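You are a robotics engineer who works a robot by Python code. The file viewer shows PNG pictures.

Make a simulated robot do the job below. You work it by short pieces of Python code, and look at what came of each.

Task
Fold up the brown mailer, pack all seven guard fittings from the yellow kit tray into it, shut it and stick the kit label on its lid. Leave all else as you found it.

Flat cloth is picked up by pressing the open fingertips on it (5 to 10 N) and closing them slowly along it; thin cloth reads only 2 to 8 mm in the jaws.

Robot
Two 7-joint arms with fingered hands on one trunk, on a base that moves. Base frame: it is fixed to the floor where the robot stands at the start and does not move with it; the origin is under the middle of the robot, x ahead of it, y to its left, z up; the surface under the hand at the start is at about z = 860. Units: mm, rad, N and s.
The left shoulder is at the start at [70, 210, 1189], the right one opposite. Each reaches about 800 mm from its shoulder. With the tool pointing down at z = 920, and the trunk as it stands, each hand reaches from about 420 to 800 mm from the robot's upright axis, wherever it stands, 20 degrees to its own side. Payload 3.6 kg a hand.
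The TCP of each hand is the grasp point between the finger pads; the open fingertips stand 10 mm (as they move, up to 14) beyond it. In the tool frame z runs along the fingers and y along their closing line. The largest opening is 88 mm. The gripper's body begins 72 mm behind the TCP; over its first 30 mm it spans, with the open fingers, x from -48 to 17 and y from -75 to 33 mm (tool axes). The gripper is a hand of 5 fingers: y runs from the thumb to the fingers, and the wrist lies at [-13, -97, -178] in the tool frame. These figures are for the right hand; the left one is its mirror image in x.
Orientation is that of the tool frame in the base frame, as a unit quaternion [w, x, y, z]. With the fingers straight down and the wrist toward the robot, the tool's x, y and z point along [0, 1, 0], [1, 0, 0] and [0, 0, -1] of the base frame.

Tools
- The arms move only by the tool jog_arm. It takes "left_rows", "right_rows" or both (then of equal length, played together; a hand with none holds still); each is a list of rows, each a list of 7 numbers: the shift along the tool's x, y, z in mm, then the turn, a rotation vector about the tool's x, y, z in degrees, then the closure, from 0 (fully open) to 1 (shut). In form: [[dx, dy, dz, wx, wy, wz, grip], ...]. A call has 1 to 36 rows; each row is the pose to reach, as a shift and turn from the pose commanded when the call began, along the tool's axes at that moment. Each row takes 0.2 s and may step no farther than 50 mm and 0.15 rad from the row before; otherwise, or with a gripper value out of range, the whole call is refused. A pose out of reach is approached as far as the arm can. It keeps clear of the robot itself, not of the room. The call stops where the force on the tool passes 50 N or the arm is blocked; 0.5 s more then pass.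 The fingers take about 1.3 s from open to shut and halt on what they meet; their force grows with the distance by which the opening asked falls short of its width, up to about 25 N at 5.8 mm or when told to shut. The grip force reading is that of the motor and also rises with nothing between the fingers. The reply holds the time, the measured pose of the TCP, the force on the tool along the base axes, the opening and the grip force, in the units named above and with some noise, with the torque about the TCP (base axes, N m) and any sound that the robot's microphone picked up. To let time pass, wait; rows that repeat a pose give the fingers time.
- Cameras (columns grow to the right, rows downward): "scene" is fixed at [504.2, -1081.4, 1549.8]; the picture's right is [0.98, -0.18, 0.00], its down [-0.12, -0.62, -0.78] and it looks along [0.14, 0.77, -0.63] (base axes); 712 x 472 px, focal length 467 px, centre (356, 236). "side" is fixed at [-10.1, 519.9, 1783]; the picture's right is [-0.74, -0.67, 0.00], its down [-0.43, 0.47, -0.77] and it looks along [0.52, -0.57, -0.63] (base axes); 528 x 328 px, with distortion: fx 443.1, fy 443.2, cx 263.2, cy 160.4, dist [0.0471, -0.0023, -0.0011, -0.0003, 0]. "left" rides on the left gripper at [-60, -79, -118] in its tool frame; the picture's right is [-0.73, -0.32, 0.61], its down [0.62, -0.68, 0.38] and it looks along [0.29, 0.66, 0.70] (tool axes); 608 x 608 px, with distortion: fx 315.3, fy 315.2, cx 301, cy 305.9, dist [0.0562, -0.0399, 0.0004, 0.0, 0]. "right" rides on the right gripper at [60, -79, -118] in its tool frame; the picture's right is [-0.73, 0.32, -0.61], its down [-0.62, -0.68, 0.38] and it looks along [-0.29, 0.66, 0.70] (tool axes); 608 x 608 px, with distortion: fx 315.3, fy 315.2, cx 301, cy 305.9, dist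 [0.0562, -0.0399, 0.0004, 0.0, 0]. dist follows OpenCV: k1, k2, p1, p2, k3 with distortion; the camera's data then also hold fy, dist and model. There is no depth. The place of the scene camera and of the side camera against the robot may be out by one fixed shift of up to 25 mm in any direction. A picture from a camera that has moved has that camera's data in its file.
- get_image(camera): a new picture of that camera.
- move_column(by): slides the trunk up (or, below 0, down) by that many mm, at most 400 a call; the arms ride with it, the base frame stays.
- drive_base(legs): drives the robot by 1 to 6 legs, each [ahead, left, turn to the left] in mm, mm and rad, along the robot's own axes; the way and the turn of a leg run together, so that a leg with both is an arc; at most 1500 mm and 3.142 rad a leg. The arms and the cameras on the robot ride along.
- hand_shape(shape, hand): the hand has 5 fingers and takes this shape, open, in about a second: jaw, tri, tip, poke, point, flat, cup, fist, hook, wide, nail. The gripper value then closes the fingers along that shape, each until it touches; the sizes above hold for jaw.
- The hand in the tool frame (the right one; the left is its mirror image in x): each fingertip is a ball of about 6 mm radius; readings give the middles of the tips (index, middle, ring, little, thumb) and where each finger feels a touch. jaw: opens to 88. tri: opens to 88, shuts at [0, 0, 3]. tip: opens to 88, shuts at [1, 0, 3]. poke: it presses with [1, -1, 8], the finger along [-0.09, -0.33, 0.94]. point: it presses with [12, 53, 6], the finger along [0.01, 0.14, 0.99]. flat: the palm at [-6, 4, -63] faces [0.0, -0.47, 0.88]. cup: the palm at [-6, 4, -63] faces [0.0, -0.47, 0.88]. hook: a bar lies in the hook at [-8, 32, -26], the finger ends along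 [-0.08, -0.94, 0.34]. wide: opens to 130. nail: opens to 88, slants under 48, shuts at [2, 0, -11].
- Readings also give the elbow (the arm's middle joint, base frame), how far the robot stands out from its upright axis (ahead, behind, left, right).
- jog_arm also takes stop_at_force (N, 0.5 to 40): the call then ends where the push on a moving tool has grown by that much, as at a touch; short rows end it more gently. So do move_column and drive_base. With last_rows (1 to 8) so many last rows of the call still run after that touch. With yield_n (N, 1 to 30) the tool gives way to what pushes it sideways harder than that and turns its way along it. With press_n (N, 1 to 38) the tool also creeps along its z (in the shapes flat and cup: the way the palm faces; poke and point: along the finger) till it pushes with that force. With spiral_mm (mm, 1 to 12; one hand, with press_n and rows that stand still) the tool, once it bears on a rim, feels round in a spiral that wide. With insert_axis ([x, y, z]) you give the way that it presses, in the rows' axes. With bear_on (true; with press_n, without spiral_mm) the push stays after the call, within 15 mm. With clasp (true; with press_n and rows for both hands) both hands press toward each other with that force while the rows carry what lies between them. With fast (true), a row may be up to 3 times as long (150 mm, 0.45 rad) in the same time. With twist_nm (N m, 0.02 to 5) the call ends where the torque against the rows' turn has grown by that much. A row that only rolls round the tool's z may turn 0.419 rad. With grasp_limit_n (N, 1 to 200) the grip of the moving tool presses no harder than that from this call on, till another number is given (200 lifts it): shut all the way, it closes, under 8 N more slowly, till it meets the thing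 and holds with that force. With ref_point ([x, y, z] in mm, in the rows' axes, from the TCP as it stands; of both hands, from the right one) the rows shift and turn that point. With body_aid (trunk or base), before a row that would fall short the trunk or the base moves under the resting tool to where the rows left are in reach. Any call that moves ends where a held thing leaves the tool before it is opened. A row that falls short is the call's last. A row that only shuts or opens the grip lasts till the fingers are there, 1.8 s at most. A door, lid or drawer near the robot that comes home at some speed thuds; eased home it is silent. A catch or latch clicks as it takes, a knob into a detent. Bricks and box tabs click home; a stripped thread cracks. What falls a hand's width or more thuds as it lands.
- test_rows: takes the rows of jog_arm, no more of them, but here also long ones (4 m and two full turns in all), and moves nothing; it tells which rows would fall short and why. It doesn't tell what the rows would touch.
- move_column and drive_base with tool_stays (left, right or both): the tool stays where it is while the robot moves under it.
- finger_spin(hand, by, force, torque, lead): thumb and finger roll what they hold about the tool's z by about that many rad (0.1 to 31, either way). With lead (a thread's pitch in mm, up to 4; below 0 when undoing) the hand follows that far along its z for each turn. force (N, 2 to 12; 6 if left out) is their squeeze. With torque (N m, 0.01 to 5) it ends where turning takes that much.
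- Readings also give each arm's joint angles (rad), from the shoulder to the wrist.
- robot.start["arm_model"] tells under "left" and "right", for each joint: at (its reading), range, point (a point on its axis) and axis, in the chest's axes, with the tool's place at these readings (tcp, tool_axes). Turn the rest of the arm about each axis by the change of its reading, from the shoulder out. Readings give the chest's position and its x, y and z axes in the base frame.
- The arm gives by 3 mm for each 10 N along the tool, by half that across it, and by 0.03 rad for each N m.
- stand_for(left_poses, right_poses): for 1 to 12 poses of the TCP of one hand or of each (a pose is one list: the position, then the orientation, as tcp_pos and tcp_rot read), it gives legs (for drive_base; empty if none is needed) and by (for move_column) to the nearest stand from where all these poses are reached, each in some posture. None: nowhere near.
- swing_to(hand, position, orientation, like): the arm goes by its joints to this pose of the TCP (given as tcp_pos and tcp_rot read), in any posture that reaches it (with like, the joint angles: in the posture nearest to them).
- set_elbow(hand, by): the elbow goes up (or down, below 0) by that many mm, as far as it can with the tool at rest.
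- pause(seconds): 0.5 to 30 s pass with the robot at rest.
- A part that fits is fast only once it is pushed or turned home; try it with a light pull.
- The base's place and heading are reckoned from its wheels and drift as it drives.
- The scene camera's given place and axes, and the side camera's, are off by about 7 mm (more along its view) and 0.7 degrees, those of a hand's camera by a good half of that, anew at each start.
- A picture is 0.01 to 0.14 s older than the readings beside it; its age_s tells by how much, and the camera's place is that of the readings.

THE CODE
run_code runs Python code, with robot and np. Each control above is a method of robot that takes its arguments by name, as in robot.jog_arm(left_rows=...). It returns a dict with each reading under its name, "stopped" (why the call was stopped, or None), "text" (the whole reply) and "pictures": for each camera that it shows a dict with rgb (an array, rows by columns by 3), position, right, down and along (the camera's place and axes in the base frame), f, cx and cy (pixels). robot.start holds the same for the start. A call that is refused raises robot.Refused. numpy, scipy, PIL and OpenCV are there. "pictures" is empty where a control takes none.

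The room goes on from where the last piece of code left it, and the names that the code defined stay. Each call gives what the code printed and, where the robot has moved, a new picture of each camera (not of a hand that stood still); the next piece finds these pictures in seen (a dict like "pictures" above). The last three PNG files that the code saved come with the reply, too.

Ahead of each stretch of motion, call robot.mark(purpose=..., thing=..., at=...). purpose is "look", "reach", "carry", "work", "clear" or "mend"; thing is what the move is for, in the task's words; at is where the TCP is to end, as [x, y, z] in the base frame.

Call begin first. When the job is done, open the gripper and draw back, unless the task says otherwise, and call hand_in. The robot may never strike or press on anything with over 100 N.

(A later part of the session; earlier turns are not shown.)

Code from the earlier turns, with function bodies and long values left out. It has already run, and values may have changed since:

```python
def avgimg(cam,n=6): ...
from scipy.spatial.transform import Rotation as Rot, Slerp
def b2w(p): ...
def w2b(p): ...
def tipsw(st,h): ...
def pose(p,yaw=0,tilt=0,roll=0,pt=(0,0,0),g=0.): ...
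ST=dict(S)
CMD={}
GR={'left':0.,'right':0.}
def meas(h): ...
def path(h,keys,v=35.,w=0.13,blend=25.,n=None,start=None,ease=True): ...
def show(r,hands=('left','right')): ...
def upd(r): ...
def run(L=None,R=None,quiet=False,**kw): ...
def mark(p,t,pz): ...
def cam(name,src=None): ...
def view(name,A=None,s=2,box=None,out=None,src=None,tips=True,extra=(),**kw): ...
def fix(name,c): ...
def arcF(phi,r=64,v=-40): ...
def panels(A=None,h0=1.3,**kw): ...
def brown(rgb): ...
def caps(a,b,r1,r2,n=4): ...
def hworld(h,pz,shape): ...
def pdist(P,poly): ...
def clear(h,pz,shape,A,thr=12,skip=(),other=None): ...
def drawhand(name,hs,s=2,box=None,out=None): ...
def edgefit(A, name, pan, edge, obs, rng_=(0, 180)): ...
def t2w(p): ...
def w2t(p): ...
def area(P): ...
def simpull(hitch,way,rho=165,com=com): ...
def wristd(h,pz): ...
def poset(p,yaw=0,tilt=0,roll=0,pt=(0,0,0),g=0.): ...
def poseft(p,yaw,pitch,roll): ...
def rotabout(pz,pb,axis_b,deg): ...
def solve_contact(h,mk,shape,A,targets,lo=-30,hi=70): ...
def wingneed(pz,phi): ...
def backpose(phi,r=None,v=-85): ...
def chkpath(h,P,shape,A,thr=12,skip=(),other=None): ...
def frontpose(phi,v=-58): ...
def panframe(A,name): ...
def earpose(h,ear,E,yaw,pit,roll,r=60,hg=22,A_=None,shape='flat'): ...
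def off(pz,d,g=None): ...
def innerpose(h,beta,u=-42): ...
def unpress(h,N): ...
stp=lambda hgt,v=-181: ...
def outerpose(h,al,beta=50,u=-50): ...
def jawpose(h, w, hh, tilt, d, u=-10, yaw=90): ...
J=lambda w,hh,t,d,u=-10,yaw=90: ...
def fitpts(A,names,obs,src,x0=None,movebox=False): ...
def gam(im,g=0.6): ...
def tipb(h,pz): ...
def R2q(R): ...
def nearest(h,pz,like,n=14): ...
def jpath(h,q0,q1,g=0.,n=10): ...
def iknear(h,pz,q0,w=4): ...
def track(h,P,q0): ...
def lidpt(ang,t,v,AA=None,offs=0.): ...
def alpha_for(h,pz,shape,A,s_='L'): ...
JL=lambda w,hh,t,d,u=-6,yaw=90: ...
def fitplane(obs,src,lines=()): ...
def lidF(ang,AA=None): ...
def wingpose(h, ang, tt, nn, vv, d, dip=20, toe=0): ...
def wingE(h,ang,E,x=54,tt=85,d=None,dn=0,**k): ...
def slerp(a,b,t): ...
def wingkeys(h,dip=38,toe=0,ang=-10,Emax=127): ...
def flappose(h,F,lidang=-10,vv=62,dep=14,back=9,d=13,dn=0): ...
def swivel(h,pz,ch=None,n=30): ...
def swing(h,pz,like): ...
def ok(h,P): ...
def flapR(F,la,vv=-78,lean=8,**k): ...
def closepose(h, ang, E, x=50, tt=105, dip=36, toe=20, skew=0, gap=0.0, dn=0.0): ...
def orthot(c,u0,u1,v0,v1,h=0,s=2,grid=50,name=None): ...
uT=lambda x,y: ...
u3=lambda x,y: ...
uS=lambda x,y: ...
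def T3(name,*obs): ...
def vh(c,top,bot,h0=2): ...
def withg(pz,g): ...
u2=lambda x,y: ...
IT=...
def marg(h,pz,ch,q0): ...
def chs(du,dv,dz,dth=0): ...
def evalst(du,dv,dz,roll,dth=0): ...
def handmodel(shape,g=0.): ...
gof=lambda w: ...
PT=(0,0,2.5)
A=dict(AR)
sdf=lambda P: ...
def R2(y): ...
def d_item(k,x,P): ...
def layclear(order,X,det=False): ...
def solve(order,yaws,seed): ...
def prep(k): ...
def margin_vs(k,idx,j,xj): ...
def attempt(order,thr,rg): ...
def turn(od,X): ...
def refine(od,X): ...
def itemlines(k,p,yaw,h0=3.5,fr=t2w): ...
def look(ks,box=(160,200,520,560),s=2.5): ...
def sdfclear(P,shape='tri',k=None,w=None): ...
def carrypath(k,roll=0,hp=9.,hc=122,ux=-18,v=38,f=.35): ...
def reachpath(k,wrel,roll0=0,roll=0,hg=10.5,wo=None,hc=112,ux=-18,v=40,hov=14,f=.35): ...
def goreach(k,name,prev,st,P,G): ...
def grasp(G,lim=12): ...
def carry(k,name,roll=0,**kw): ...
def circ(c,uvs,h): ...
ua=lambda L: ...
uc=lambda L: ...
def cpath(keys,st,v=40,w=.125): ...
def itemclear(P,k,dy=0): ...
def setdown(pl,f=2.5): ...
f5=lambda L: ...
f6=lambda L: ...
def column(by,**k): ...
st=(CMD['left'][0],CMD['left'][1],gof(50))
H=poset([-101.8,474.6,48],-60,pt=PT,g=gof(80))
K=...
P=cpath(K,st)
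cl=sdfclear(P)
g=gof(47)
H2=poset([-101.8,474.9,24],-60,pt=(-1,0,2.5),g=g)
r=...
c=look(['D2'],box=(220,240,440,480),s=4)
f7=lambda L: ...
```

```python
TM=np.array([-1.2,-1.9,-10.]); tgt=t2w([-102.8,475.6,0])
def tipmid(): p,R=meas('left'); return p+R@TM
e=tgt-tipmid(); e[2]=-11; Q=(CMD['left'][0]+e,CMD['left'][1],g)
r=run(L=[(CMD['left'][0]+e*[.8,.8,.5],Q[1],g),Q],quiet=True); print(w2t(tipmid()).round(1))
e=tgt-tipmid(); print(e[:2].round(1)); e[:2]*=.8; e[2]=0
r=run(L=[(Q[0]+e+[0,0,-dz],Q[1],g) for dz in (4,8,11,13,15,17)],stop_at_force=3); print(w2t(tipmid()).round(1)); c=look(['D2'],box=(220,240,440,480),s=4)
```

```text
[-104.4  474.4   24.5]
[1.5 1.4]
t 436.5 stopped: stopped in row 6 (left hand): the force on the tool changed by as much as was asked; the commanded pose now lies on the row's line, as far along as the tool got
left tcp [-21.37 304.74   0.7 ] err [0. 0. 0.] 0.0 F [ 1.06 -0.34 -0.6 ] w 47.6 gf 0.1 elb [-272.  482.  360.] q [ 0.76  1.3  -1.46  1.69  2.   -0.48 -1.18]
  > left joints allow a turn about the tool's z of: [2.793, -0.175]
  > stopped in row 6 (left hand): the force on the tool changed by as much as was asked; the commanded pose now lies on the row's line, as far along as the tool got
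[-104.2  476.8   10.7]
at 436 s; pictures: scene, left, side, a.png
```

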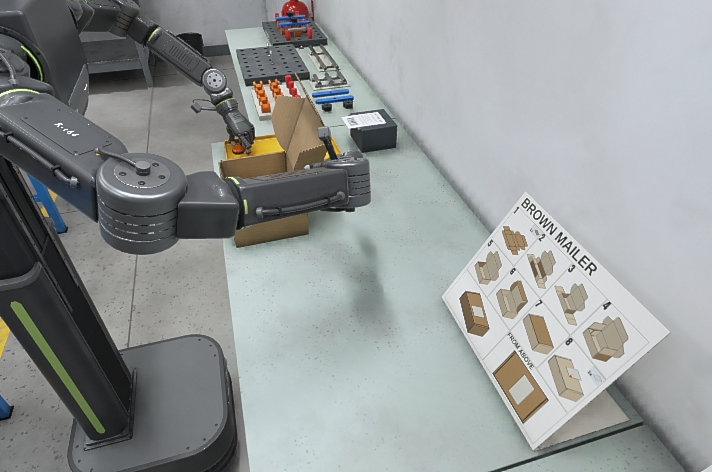

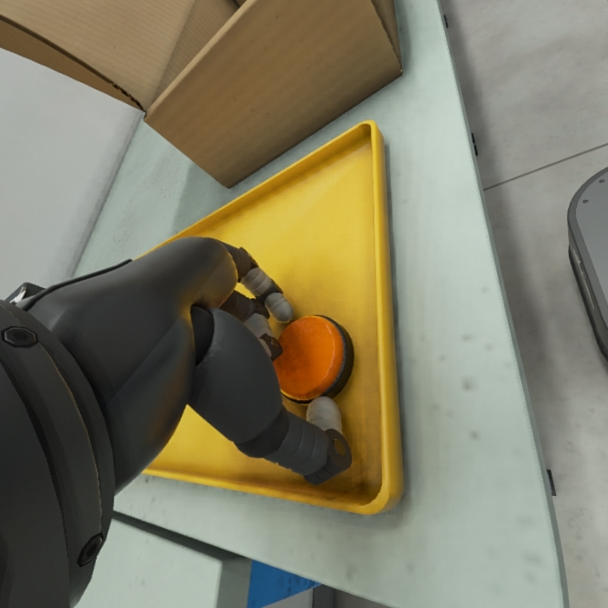

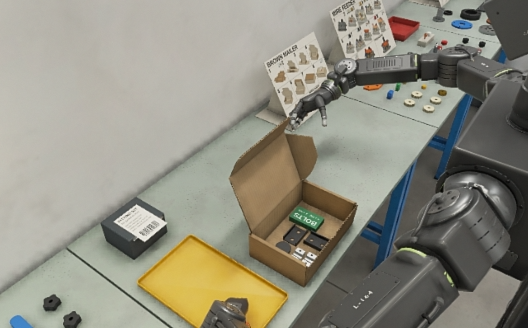

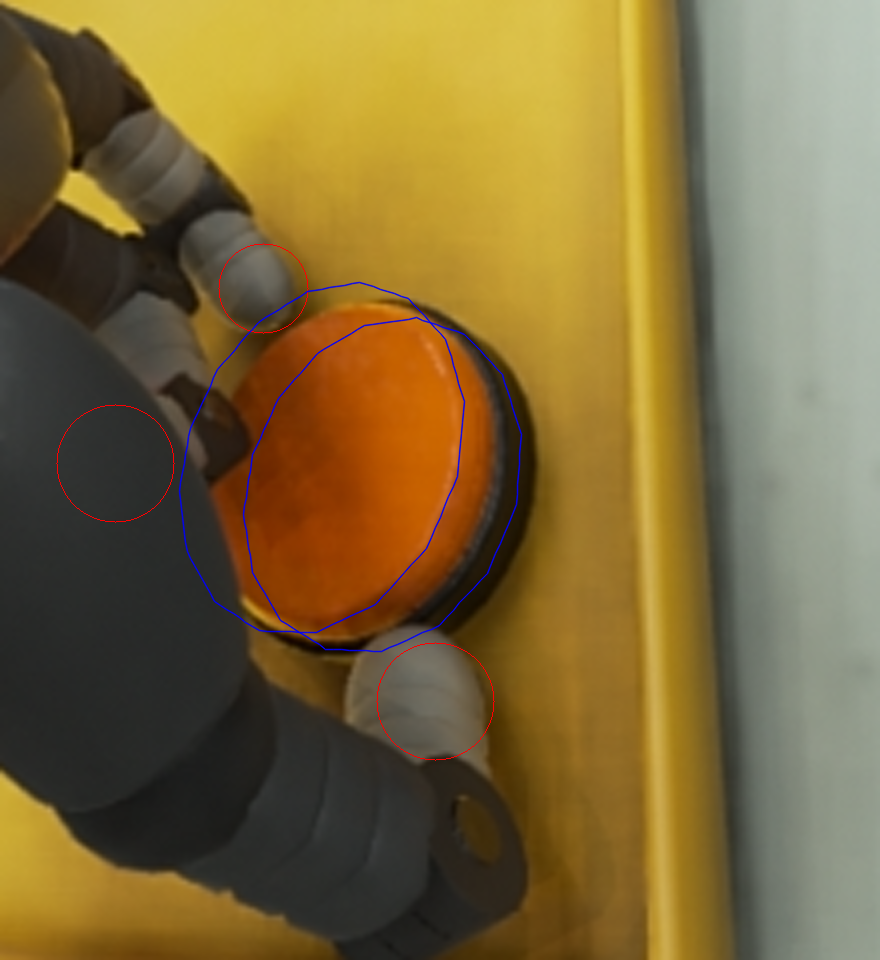

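```python
C=(CMD['left'][0],CMD['left'][1],g)
r=run(L=[C,C,withg(C,1.)],press_n=3,grasp_limit_n=5); print(ST['left_fingertips'])
if 30<ST['left_width']<46:
    C=(CMD['left'][0],CMD['left'][1],1.); mark('carry','reflector',pose([-43,-66,0],-60))
    r=run(L=[off(C,[0,0,dz]) for dz in (6,14,22)]); print(ST['left_fingertips']); c=look(['D2'],box=(220,240,440,480),s=4)
```

```text
t 438.3 stopped: None
left tcp [-19.88 305.35  -0.1 ] err [0. 0. 0.] 0.0 F [ 0.59 -0.88  1.3 ] w 36.9 gf 3.1 elb [-272.  478.  360.] q [ 0.75  1.29 -1.46  1.68  2.   -0.49 -1.19]
  > left_mean force: [0.42, -0.22, 1.67]
  > left_touch: [[-2.1, 20.2, -9.2], -, -, -, [-1.6, -20.4, -12.3]]
  > right_mean force: [0.1, -0.14, 0.0]
  > left joints allow a turn about the tool's z of: [2.793, -0.175]
[[-0.8, 24.0, -10.8], [8.6, -2.9, -45.2], [20.7, -6.2, -51.1], [30.2, -7.1, -56.1], [-1.4, -25.2, -12.6]]
t 439.4 stopped: None
left tcp [-20.26 303.99  19.5 ] err [-0.38 -1.36 -2.4 ] 0.0 F [-0.03 -0.2   0.3 ] w 36.8 gf 2.9 elb [-278.  486.  374.] q [ 0.78  1.33 -1.45  1.74  1.96 -0.51 -1.12]
  > left_touch: [[-2.2, 20.7, -10.4], -, -, -, [-1.9, -20.4, -10.8]]
  > left joints allow a turn about the tool's z of: [2.793, -0.175]
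[[-1.5, 24.2, -10.4], [8.0, -3.0, -45.9], [20.6, -4.9, -50.7], [31.1, -5.5, -55.8], [-0.9, -25.0, -12.6]]
at 439 s; pictures: scene, left, side, a.png
```

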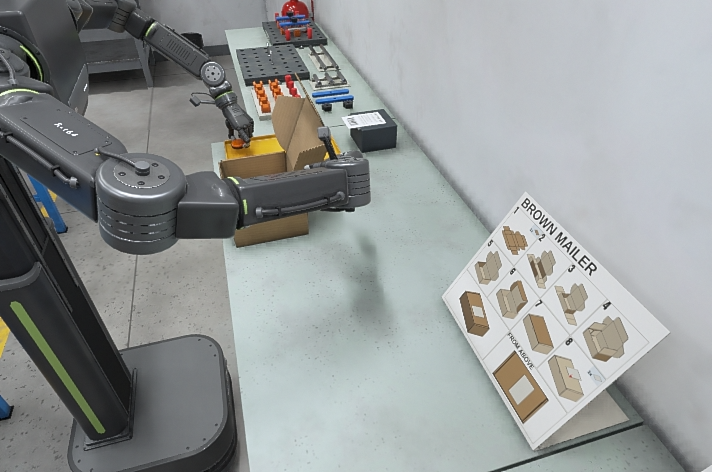

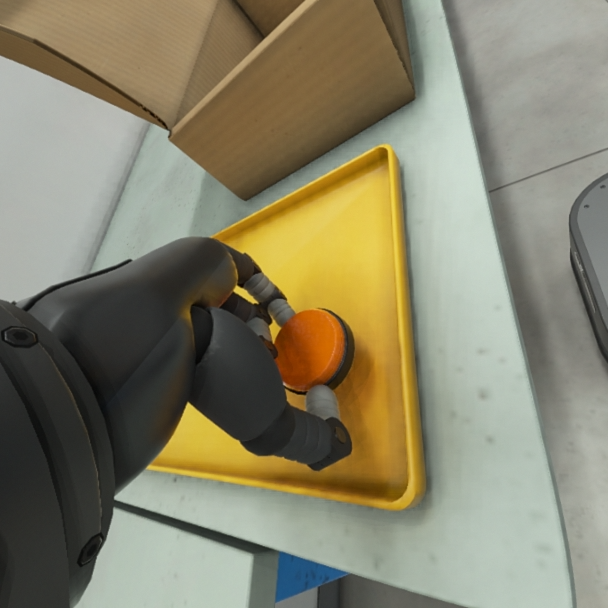

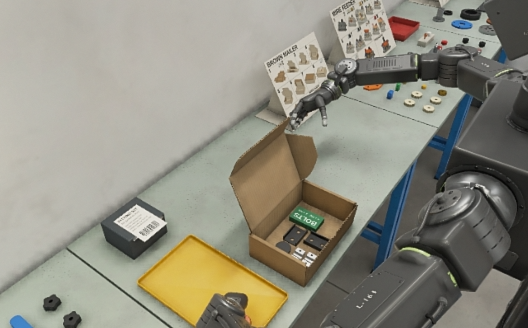

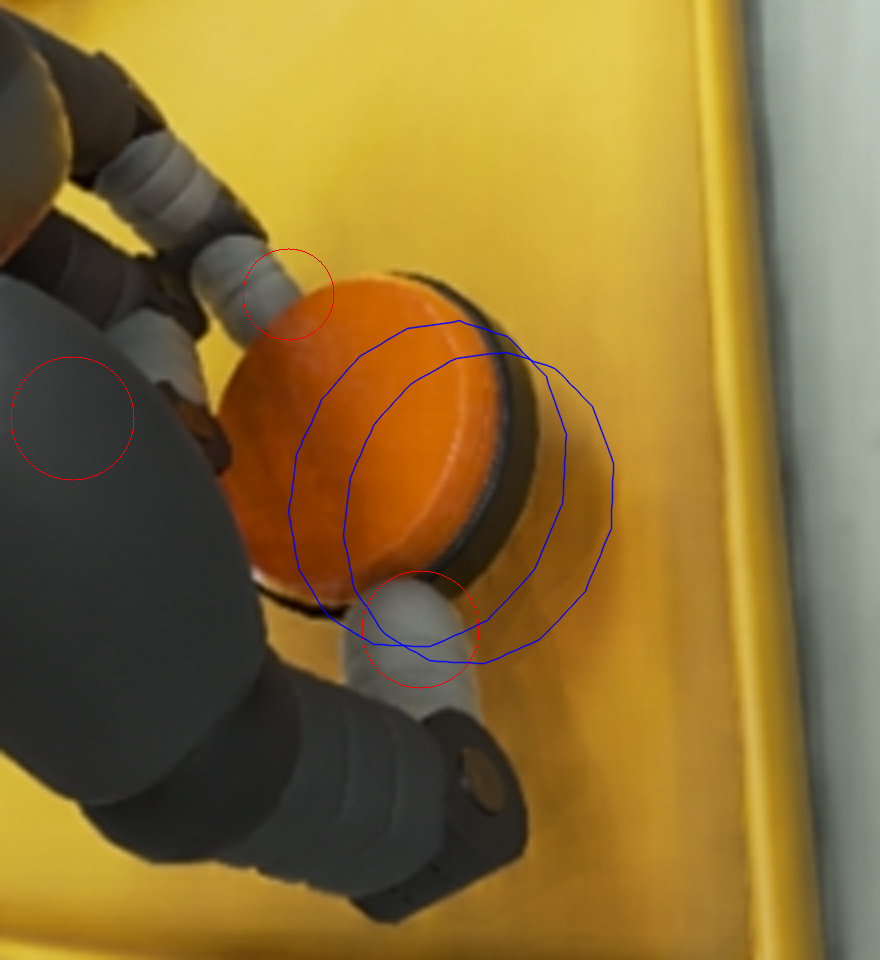

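```python
TM=np.array([-1.2,-.4,-11.5])
pl=pose([21,-55,11.3-5+19.5],-60,pt=TM,g=1)
K=[pose([0,270,70],-60,pt=TM,g=1),pose([0,195,112],-60,pt=TM,g=1),pose([-5,120,118],-60,pt=TM,g=1),pose([17,-35,108],-60,pt=TM,g=1),off(pl,[0,0,42]),off(pl,[0,0,11])]
P=cpath(K,None,v=28); cl=sdfclear(P+[pl],w=62); print(len(P),cl)
tt=np.linspace(0,2*np.pi,16); ic=[int(sdf(w2b(p[0]+(np.c_[20.5*np.cos(tt),20.5*np.sin(tt),np.full(16,-5.)])@p[1].T)).min()) for p in P]; print(ic)
if ok('left',P+[pl]) and min(c[0] for c in cl)>=7 and min(ic)>10:
    mark('carry','reflector',pl); r=run(L=P)
    if not r['stopped']: r=setdown(pl,f=1.2)
```

```text
17 [(116, 'index'), (98, 'index'), (78, 'index'), (56, 'index'), (35, 'middle'), (17, 'index'), (3, 'palm'), (7, 'palm'), (15, 'thumb'), (20, 'thumb'), (42, 'thumb'), (41, 'little'), (36, 'little'), (28, 'little'), (17, 'little'), (11, 'little'), (8, 'palm'), (7, 'palm')]
[145, 126, 105, 81, 59, 38, 26, 27, 26, 38, 60, 59, 54, 47, 43, 40, 40]
at 439 s; pictures: scene, side
```

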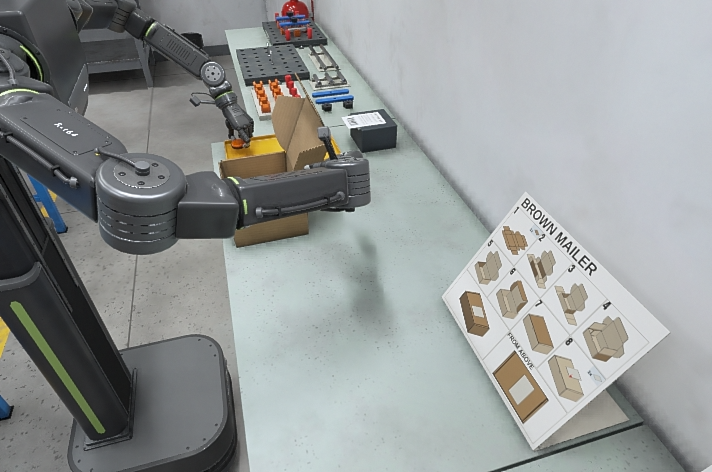

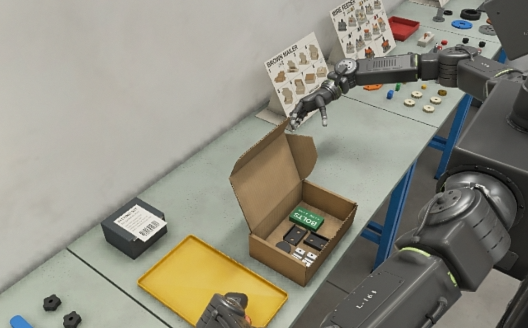

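```python
pl=pose([16,-56,11.3-5+19.5],-60,pt=TM,g=1)
K=[pose([-12,270,70],-60,pt=TM,g=1),pose([-18,195,112],-60,pt=TM,g=1),pose([-18,110,118],-60,pt=TM,g=1),pose([12,-35,108],-60,pt=TM,g=1),off(pl,[0,0,42]),off(pl,[0,0,11])]
P=cpath(K,None,v=28); cl=sdfclear(P+[pl],w=62); print(len(P),cl)
if ok('left',P+[pl]) and min(c[0] for c in cl)>=7:
    mark('carry','reflector',pl); r=run(L=P)
    if not r['stopped']: r=run(L=[off(pl,[0,0,5]),off(pl,[0,0,1]),off(pl,[0,0,-1.5])],stop_at_force=1.5); print(w2b(tipsw(ST,'left'))[[0,4]].round(1))
```

```text
17 [(116, 'index'), (96, 'index'), (75, 'index'), (54, 'index'), (35, 'index'), (15, 'index'), (11, 'middle'), (20, 'palm'), (15, 'thumb'), (22, 'thumb'), (43, 'thumb'), (48, 'little'), (42, 'little'), (33, 'little'), (22, 'little'), (16, 'little'), (13, 'palm'), (12, 'palm')]
t 444.1 stopped: None
left tcp [ 15.14 -57.4   24.  ] err [-2.1  -1.66 -1.3 ] 0.3 F [ 0.28 -0.14 -0.4 ] w 36.3 gf 2.8 elb [-126.  302.  261.] q [ 0.89  0.46 -1.49  1.72  0.73 -0.81  0.33]
  > left_touch: [[-1.9, 20.2, -9.6], -, -, -, [-0.7, -19.8, -9.8]]
  > left joints allow a turn about the tool's z of: [1.92, -0.873]
t 445.3 stopped: stopped in row 3 (left hand): the force on the tool changed by as much as was asked; the commanded pose now lies on the row's line, as far along as the tool got
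left tcp [ 16.32 -58.47  16.6 ] err [0. 0. 0.] 0.0 F [0.44 0.25 0.5 ] w 37.0 gf 2.6 elb [-130.  298.  255.] q [ 0.88  0.45 -1.49  1.7   0.73 -0.8   0.32]
  > left_touch: [[-1.8, 20.3, -11.4], -, -, -, [-2.3, -19.9, -11.2]]
  > left joints allow a turn about the tool's z of: [1.92, -0.873]
  > stopped in row 3 (left hand): the force on the tool changed by as much as was asked; the commanded pose now lies on the row's line, as far along as the tool got
[[ 27.2 -79.7  27. ]
 [  3.1 -37.2  29.2]]
at 445 s; pictures: scene, left, side
```

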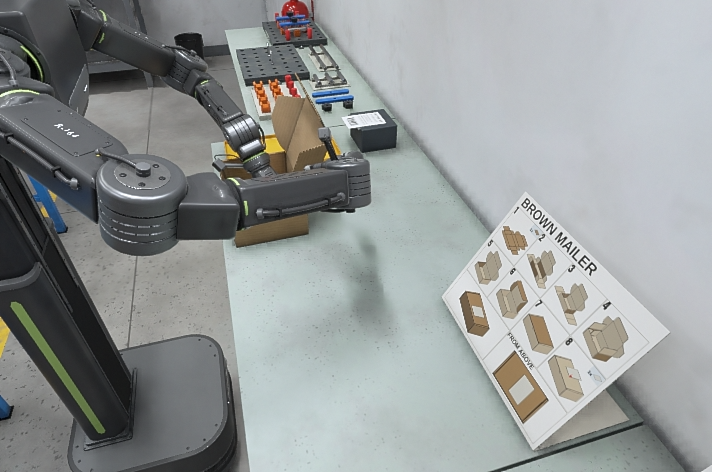

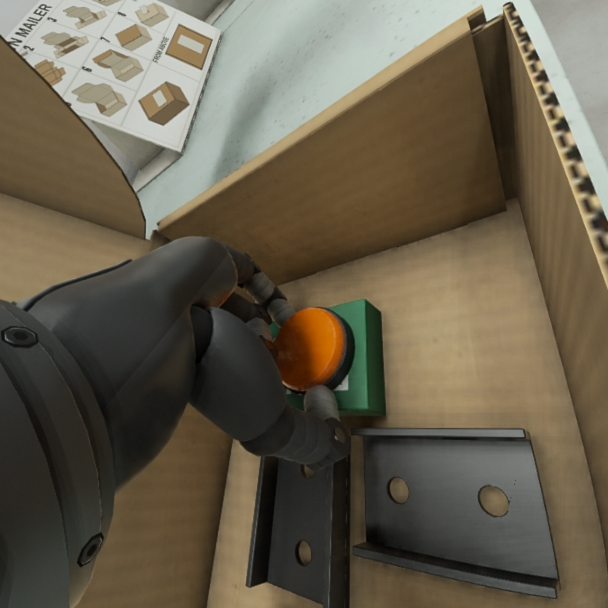

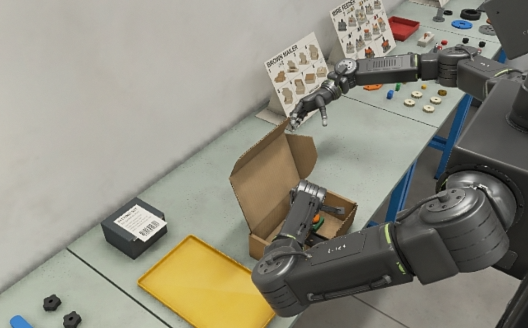

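```python
DIP,TOE=27,-24
def cp_(h,ang,E,**k): return closepose(h,ang,E,dip=DIP,toe=TOE,**k)
def back(pz,d,g=None): return (pz[0]-pz[1]@[0,0,d],pz[1],pz[2] if g is None else g)
waitL=back(cp_('left',-20,67,gap=10,dn=6),50,0.1); print(w2b(waitL[0]))
st=(CMD['left'][0],CMD['left'][1],gof(47))
R0_=CMD['left'][1]; sl=lambda t:R0_@Rot.from_rotvec(t*Rot.from_matrix(R0_.T@waitL[1]).as_rotvec()).as_matrix()
K=[off(st,[0,1,25]),off(st,[-8,10,85],gof(55)),(b2w([-22,60,135]),sl(.15),.3),(b2w([-15,175,160]),sl(.5),.2),(b2w([55,205,190]),sl(.88),.1),waitL]
P=cpath(K,st,v=38); print(len(P),sdfclear(P),ok('left',P))
QL=track('left',P,np.array(ST['left_joint angles'])); print(np.array(QL).round(2)[::2])
seq=[(-20,67,0),(-14,85,0),(-5,98,0),(15,99,3),(35,99,8),(53,92,14)]
for h,q0 in (('left',QL[-1]),('right',np.array(ST['right_joint angles']))):
    for a,E,sk in seq:
        pz=cp_(h,a,E,skew=sk); q0,e=iknear(h,pz,q0,w=1)
        print(h,a,E,w2b(pz[0]).round(),round(pz[2],2),q0.round(2),round(e,1),closepose.info[:2],clear(h,pz,'jaw',{**A,'lid':a,'wR':E,'wL':E},thr=9)[:5])
```

```text
[144.95 177.76 194.62]
18 [(16, 'index'), (24, 'index'), (46, 'little'), (57, 'little'), (62, 'thumb'), (48, 'palm'), (25, 'little'), (6, 'palm'), (16, 'middle'), (10, 'middle'), (13, 'middle'), (12, 'index'), (14, 'index'), (23, 'index'), (33, 'index'), (39, 'index'), (43, 'index'), (51, 'index')] True
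[[ 0.91  0.47 -1.48  1.74  0.76 -0.84  0.32]
 [ 0.99  0.59 -1.42  1.95  0.86 -0.96  0.37]
 [ 0.98  0.83 -1.36  2.09  1.06 -0.9   0.33]
 [ 0.95  1.05 -1.3   2.09  1.41 -0.81  0.17]
 [ 0.9   1.18 -1.22  1.98  1.79 -0.82 -0.02]
 [ 0.86  1.21 -1.16  1.82  2.07 -0.91 -0.11]
 [ 0.87  1.15 -1.13  1.63  2.23 -1.02 -0.07]
 [ 0.9   1.06 -1.12  1.42  2.35 -1.12  0.01]
 [ 1.01  0.82 -1.13  1.04  2.38 -1.24  0.08]]
left -20 67 [114. 133. 183.] 0.49 [ 0.96  0.82 -1.15  1.21  2.36 -1.08  0.17] 0.0 [[109.0, -8.0, 118.0], [96.0, -10.0, 123.0]] [(-2, 'index', 'lid'), (-2, 'index', 'wL'), (0, 'thumb', 'wL'), (3, 'middle', 'lid'), (3, 'middle', 'wL')]
left -14 85 [100. 117. 187.] 0.41 [ 0.92  0.87 -1.14  1.37  2.34 -0.95  0.14] 0.0 [[109.0, -8.0, 100.0], [96.0, -10.0, 106.0]] [(-2, 'index', 'lid'), (-1, 'thumb', 'wL'), (2, 'middle', 'lid'), (5, 'ring', 'lid'), (6, 'ring', 'wL')]
left -5 98 [ 82. 106. 187.] 0.39 [ 0.85  0.93 -1.1   1.53  2.31 -0.81  0.05] 0.0 [[109.0, -8.0, 88.0], [96.0, -10.0, 94.0]] [(-2, 'index', 'lid'), (-1, 'thumb', 'wL'), (2, 'middle', 'lid'), (5, 'ring', 'lid')]
left 15 99 [ 46. 105. 178.] 0.4 [ 0.63  1.03 -0.97  1.75  2.33 -0.61 -0.27] 0.0 [[106.0, -8.0, 87.0], [93.0, -9.0, 93.0]] [(-2, 'index', 'lid'), (-1, 'thumb', 'wL'), (1, 'middle', 'lid'), (4, 'ring', 'lid')]
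left 35 99 [ 16. 105. 156.] 0.39 [ 0.33  1.03 -0.76  1.85  2.39 -0.52 -0.67] 0.0 [[101.0, -8.0, 87.0], [88.0, -8.0, 93.0]] [(-2, 'index', 'lid'), (-1, 'thumb', 'wL'), (0, 'middle', 'lid'), (2, 'ring', 'lid'), (8, 'little', 'lid')]
left 53 92 [ -1. 111. 128.] 0.38 [ 0.08  0.94 -0.56  1.83  2.44 -0.57 -1.04] 0.0 [[94.0, -8.0, 93.0], [81.0, -8.0, 98.0]] [(-1, 'index', 'lid'), (-1, 'middle', 'lid'), (-1, 'thumb', 'wL'), (0, 'ring', 'lid'), (6, 'ring', 'wL')]
right -20 67 [ 114. -133.  183.] 0.49 [ 1.19  0.77 -1.53  1.23  2.61 -0.93  0.08] 0.0 [[109.0, -8.0, 118.0], [96.0, -10.0, 123.0]] [(-2, 'index', 'lid'), (-2, 'index', 'wR'), (0, 'thumb', 'wR'), (3, 'middle', 'lid'), (3, 'middle', 'wR')]
right -14 85 [ 100. -117.  187.] 0.41 [ 1.17  0.82 -1.52  1.38  2.58 -0.79  0.04] 0.0 [[109.0, -8.0, 100.0], [96.0, -10.0, 106.0]] [(-2, 'index', 'lid'), (-1, 'thumb', 'wR'), (2, 'middle', 'lid'), (5, 'ring', 'lid'), (6, 'ring', 'wR')]
right -5 98 [  82. -106.  187.] 0.39 [ 1.12  0.88 -1.49  1.54  2.54 -0.64 -0.06] 0.0 [[109.0, -8.0, 88.0], [96.0, -10.0, 94.0]] [(-2, 'index', 'lid'), (-1, 'thumb', 'wR'), (2, 'middle', 'lid'), (5, 'ring', 'lid')]
right 15 99 [  46. -105.  178.] 0.4 [ 0.92  0.99 -1.36  1.76  2.51 -0.45 -0.36] 0.0 [[106.0, -8.0, 87.0], [93.0, -9.0, 93.0]] [(-2, 'index', 'lid'), (-1, 'thumb', 'wR'), (1, 'middle', 'lid'), (4, 'ring', 'lid')]
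right 35 99 [  16. -105.  156.] 0.39 [ 0.6   1.01 -1.11  1.86  2.53 -0.37 -0.76] 0.0 [[101.0, -8.0, 87.0], [88.0, -8.0, 93.0]] [(-2, 'index', 'lid'), (-1, 'thumb', 'wR'), (0, 'middle', 'lid'), (2, 'ring', 'lid'), (8, 'little', 'lid')]
right 53 92 [  -1. -111.  128.] 0.38 [ 0.3   0.95 -0.85  1.85  2.58 -0.42 -1.13] 0.0 [[94.0, -8.0, 93.0], [81.0, -8.0, 98.0]] [(-1, 'index', 'lid'), (-1, 'middle', 'lid'), (-1, 'thumb', 'wR'), (0, 'ring', 'lid'), (6, 'ring', 'wR')]
at 445 s; pictures: scene, side
```

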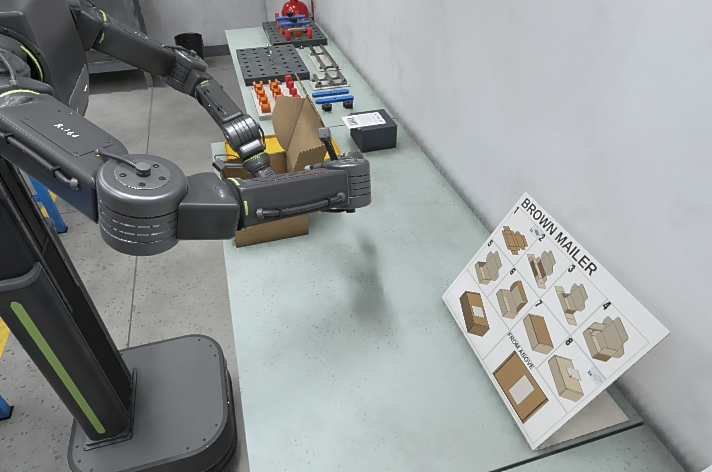

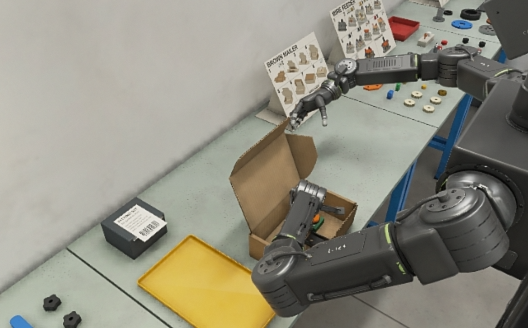

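```python
K=[off(st,[0,1,25]),off(st,[-12,10,85],gof(55)),(b2w([-32,60,135]),sl(.12),.3),(b2w([-28,180,160]),sl(.45),.2),(b2w([55,210,190]),sl(.88),.1),waitL]
P=cpath(K,st,v=40); cl=sdfclear(P); print(len(P),cl)
if ok('left',P) and min(c[0] for c in cl)>=10:
    mark('clear','reflector',P[2]); r=run(L=[st],quiet=True); print(ST['left_width'])
    mark('reach','left wing of the lid',waitL); r=run(L=P,grasp_limit_n=200)
    if not r['stopped']:
        r=robot.hand_shape(shape='jaw',hand='left'); upd(r); GR['left']=0.; show(r)
```

```text
18 [(16, 'index'), (25, 'index'), (53, 'little'), (58, 'thumb'), (56, 'thumb'), (50, 'thumb'), (27, 'palm'), (20, 'palm'), (24, 'middle'), (24, 'middle'), (22, 'middle'), (20, 'index'), (20, 'index'), (27, 'index'), (36, 'index'), (41, 'index'), (44, 'index'), (51, 'index')]
47.3
t 451.5 stopped: None
left tcp [143.44 182.02 196.5 ] err [-1.51  4.26  1.88] 0.4 F [ 0.08  0.59 -0.1 ] w 78.3 gf 0.1 elb [-138.  388.  334.] q [ 1.05  0.78 -1.17  0.96  2.41 -1.26  0.08]
  > left joints allow a turn about the tool's z of: [0.349, -0.873]
t 452.4 stopped: None
left tcp [143.64 181.99 196.4 ] err [-1.31  4.23  1.78] 0.3 F [ 0.58 -0.18 -0.1 ] w 84.2 gf 0.1 elb [-138.  388.  334.] q [ 1.05  0.78 -1.17  0.96  2.41 -1.26  0.08]
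right tcp [ 117.66 -196.75  220.2 ] err [-0.63 -1.33  2.51] 0.3 F [ 0.18  0.58 -1.  ] w 74.7 gf 0.0 elb [-168. -462.  365.] q [ 1.19  0.94 -1.44  1.32  2.61 -0.94 -0.13]
at 452 s; pictures: scene, left, side
```

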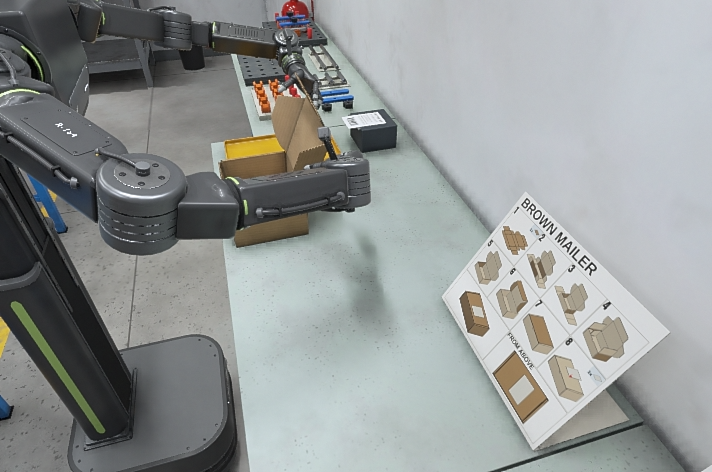

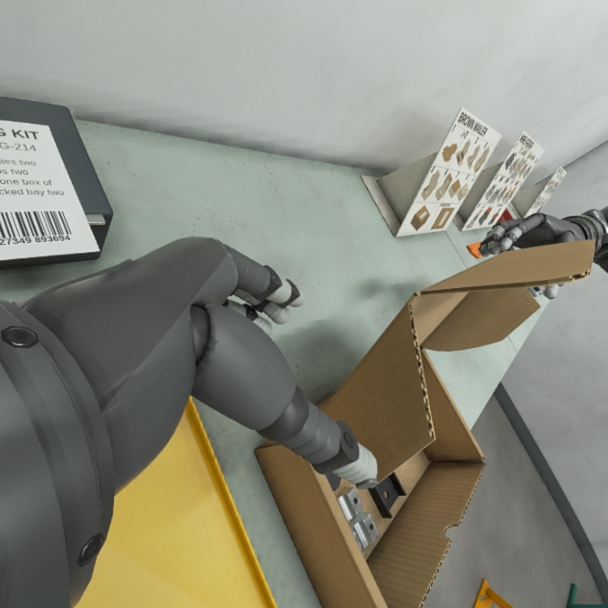

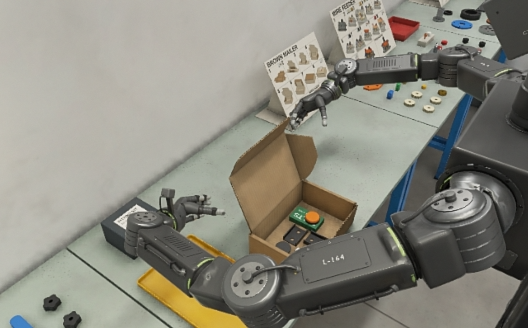

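```python
S={k:avgimg(k,5) for k in ['left','right','side','scene']}; LAB7={'left':S['left']}
view('left',A,s=3,box=(240,220,608,608),src=S); view('right',A,s=3,box=(50,190,380,608),src=S); view('side',A,s=5,box=(190,90,380,280),src=S);
```

```text
at 452 s; pictures: left.png, right.png, side.png
```

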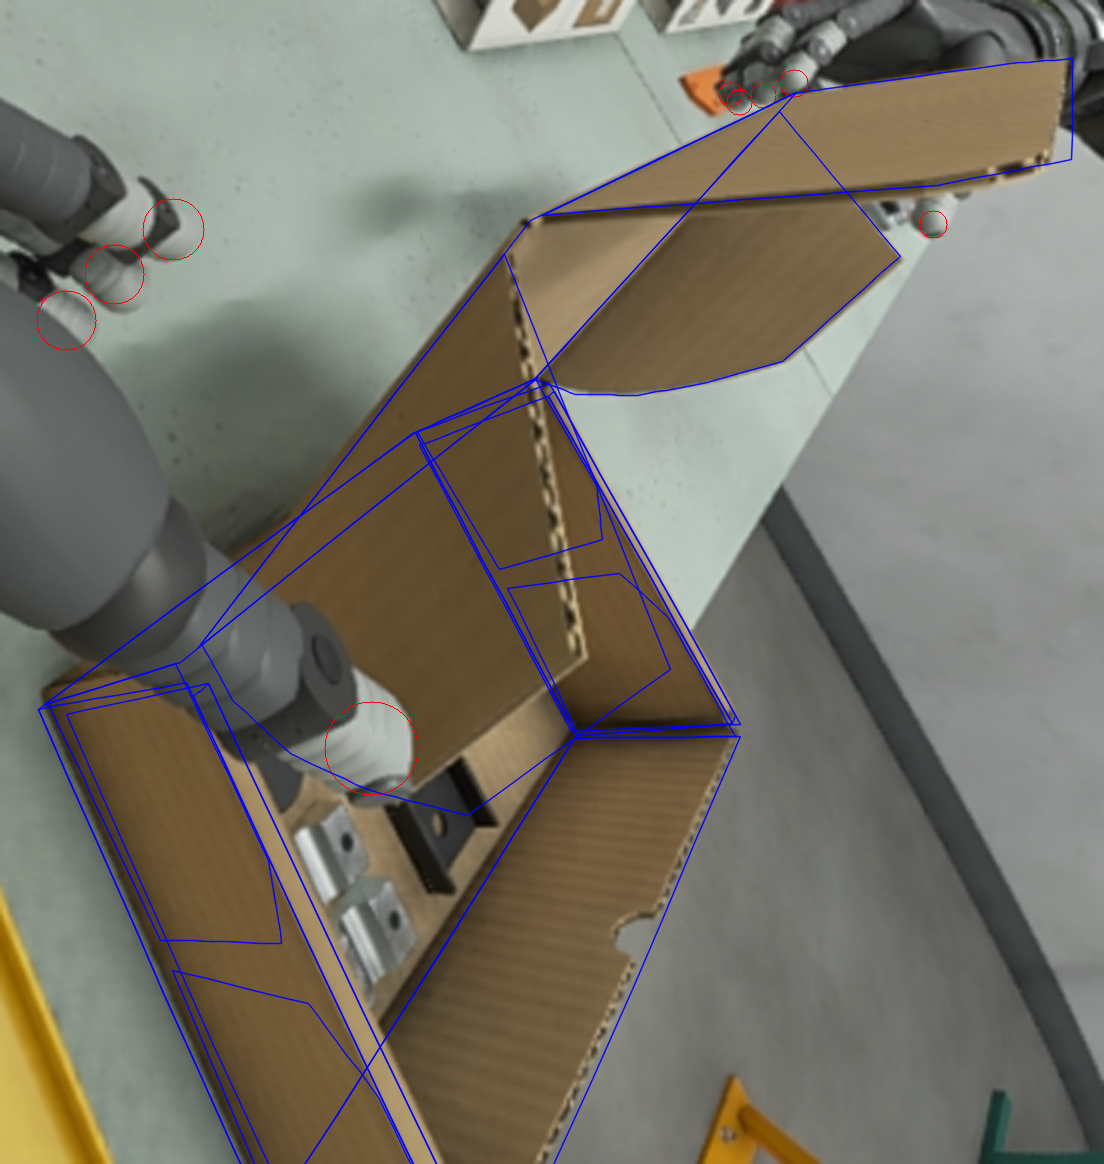

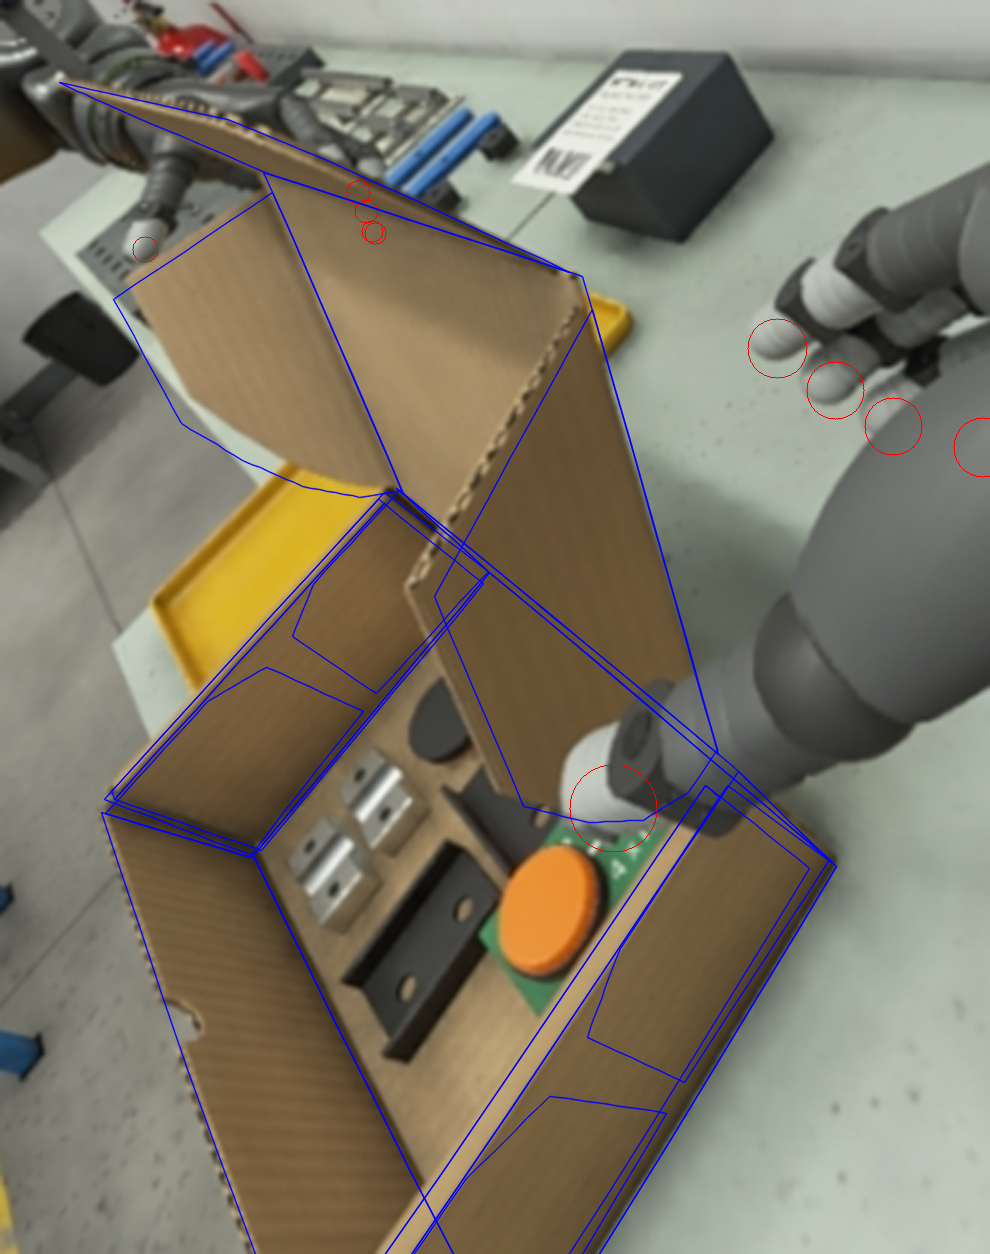

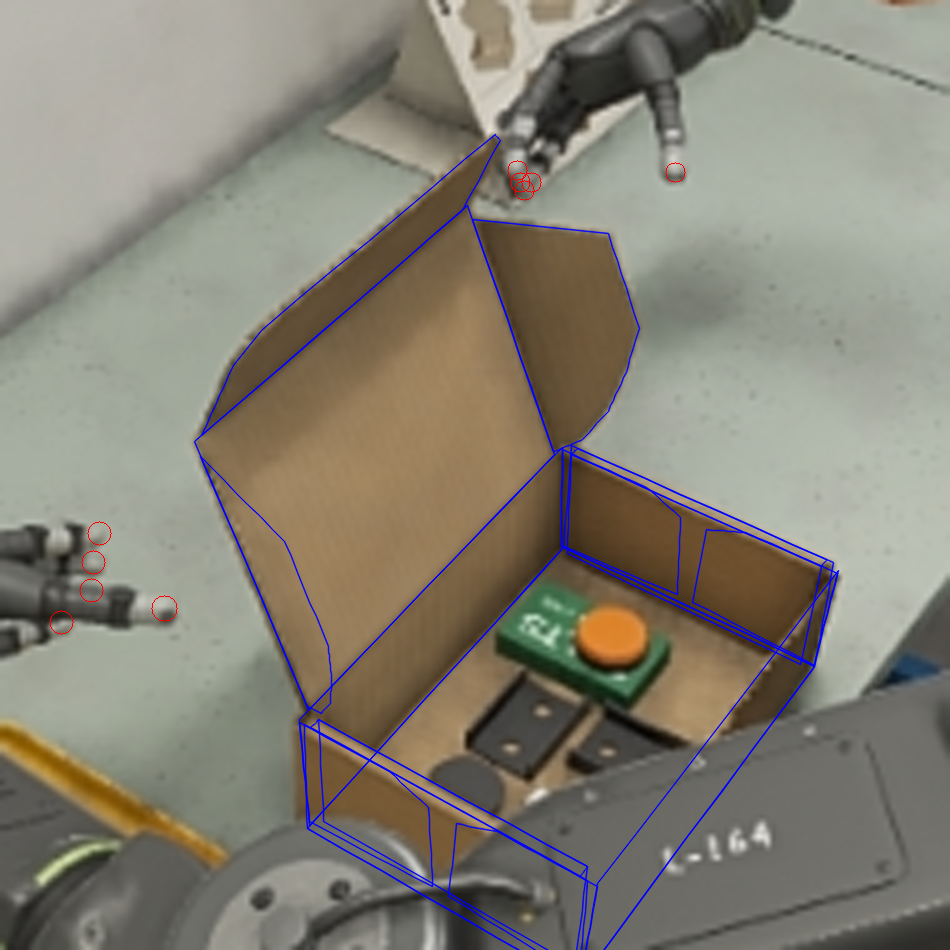

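```python
A['wL']=59.; A['front']=88.5
def both(par):
    return [[cp_(h,a,E[i],gap=gp,skew=sk) for a,E,gp,sk in par] for i,h in enumerate(('left','right'))]
par=[(-20,(57,63),10,0),(-20,(70,73),9,0),(-20,(82,83),6,0),(-18,(92,92),3,0),(-13,(98,98),1,0),(-6,(99,99),0,0),(1,(99,99),0,0)]
BL,BR=both(par)
PL=path('left',[back(BL[0],14)],v=16,n=3,ease=False)+BL; PR=path('right',[back(BR[0],14)],v=20,n=3,ease=False)+BR
n=max(len(PL),len(PR)); PL=path('left',[back(BL[0],14)],v=50,n=n-7,ease=False)+BL; PR=path('right',[back(BR[0],14)],v=50,n=n-7,ease=False)+BR
print(len(PL),len(PR)); chkpath('left',PL[:-6],'jaw',A,thr=5); chkpath('right',PR[:-6],'jaw',A,thr=5)
if ok('left',PL) and ok('right',PR):
    mark('work','wings and lid of the brown mailer',PR[-1]); r=run(L=PL,R=PR)
```

```text
11 11
left 4 [(2, 'thumb', 'wL')]
right 4 [(2, 'thumb', 'wR')]
t 455.2 stopped: None
left tcp [ 71.03 107.62 186.9 ] err [-0.02  2.9   0.5 ] 0.3 F [0.16 1.19 0.6 ] w 57.0 gf 17.8 elb [-206.  436.  316.] q [ 0.8   0.99 -1.1   1.63  2.34 -0.72 -0.06]
right tcp [  71.52 -108.08  190.8 ] err [ 0.47 -3.36  4.4 ] 0.2 F [-0.2  -1.49  0.2 ] w 55.0 gf 0.0 elb [-190. -455.  320.] q [ 0.93  0.92 -1.24  1.64  2.33 -0.63 -0.01]
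  > left_touch: [[-5.7, 29.3, 5.6], -, -, -, [-1.6, -34.8, 7.2]]
  > right_touch: [-, -, -, -, [1.6, -30.4, 6.2]]
  > left joints allow a turn about the tool's z of: [1.047, -2.094]
  > right joints allow a turn about the tool's z of: [2.094, -1.047]
at 455 s; pictures: scene, right, left, side
```

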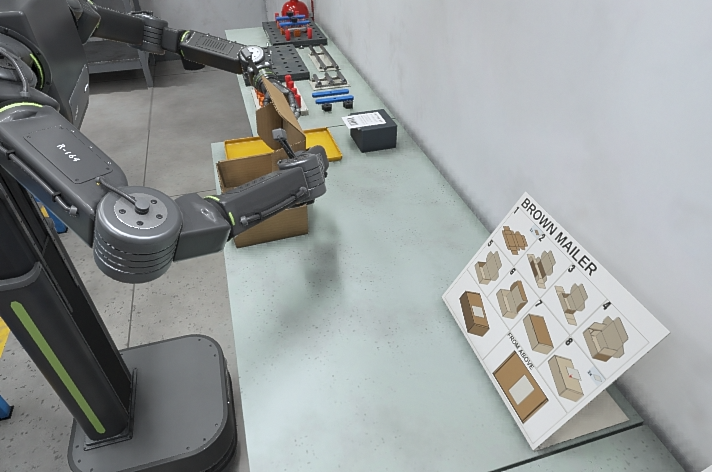

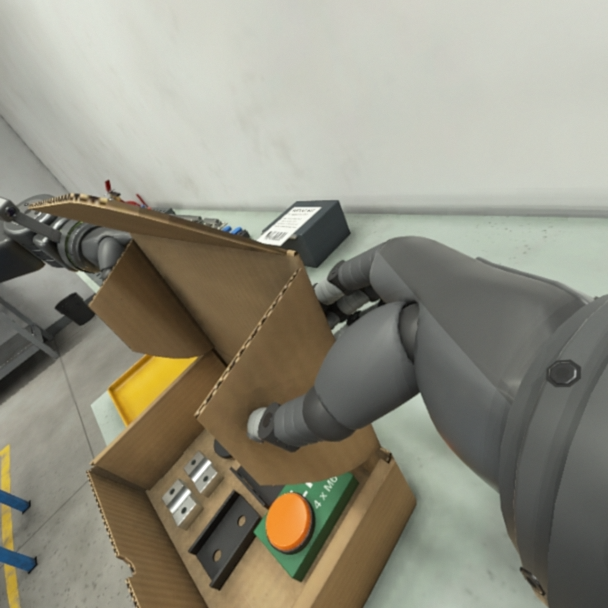

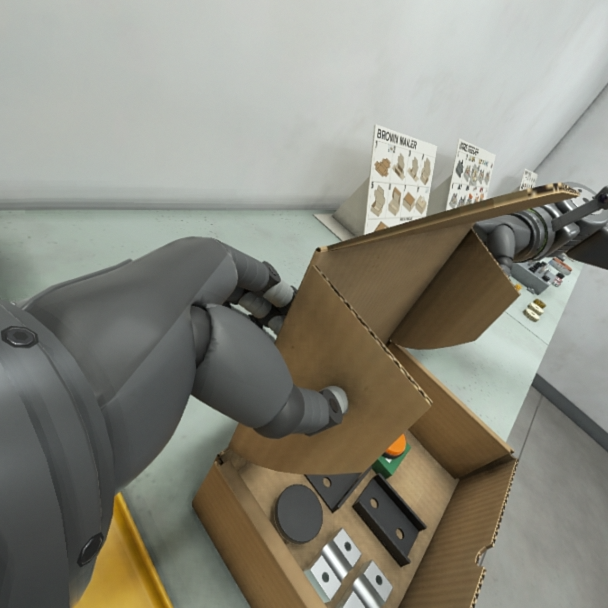

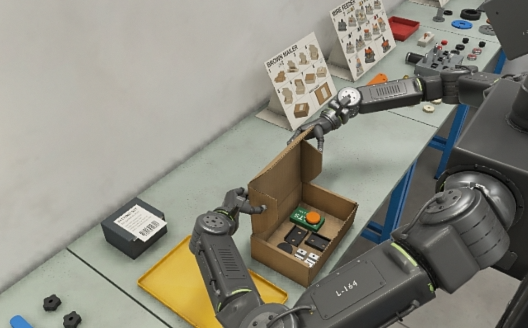

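```python
S={k:avgimg(k,3) for k in ['left','right','side']}
AA={**A,'lid':1,'wL':95,'wR':95}
view('left',AA,s=2.6,box=(180,170,608,608),src=S); view('right',AA,s=2.6,box=(20,180,430,608),src=S); view('side',AA,s=5,box=(200,110,380,290),src=S);
```

```text
at 456 s; pictures: left.png, right.png, side.png
```

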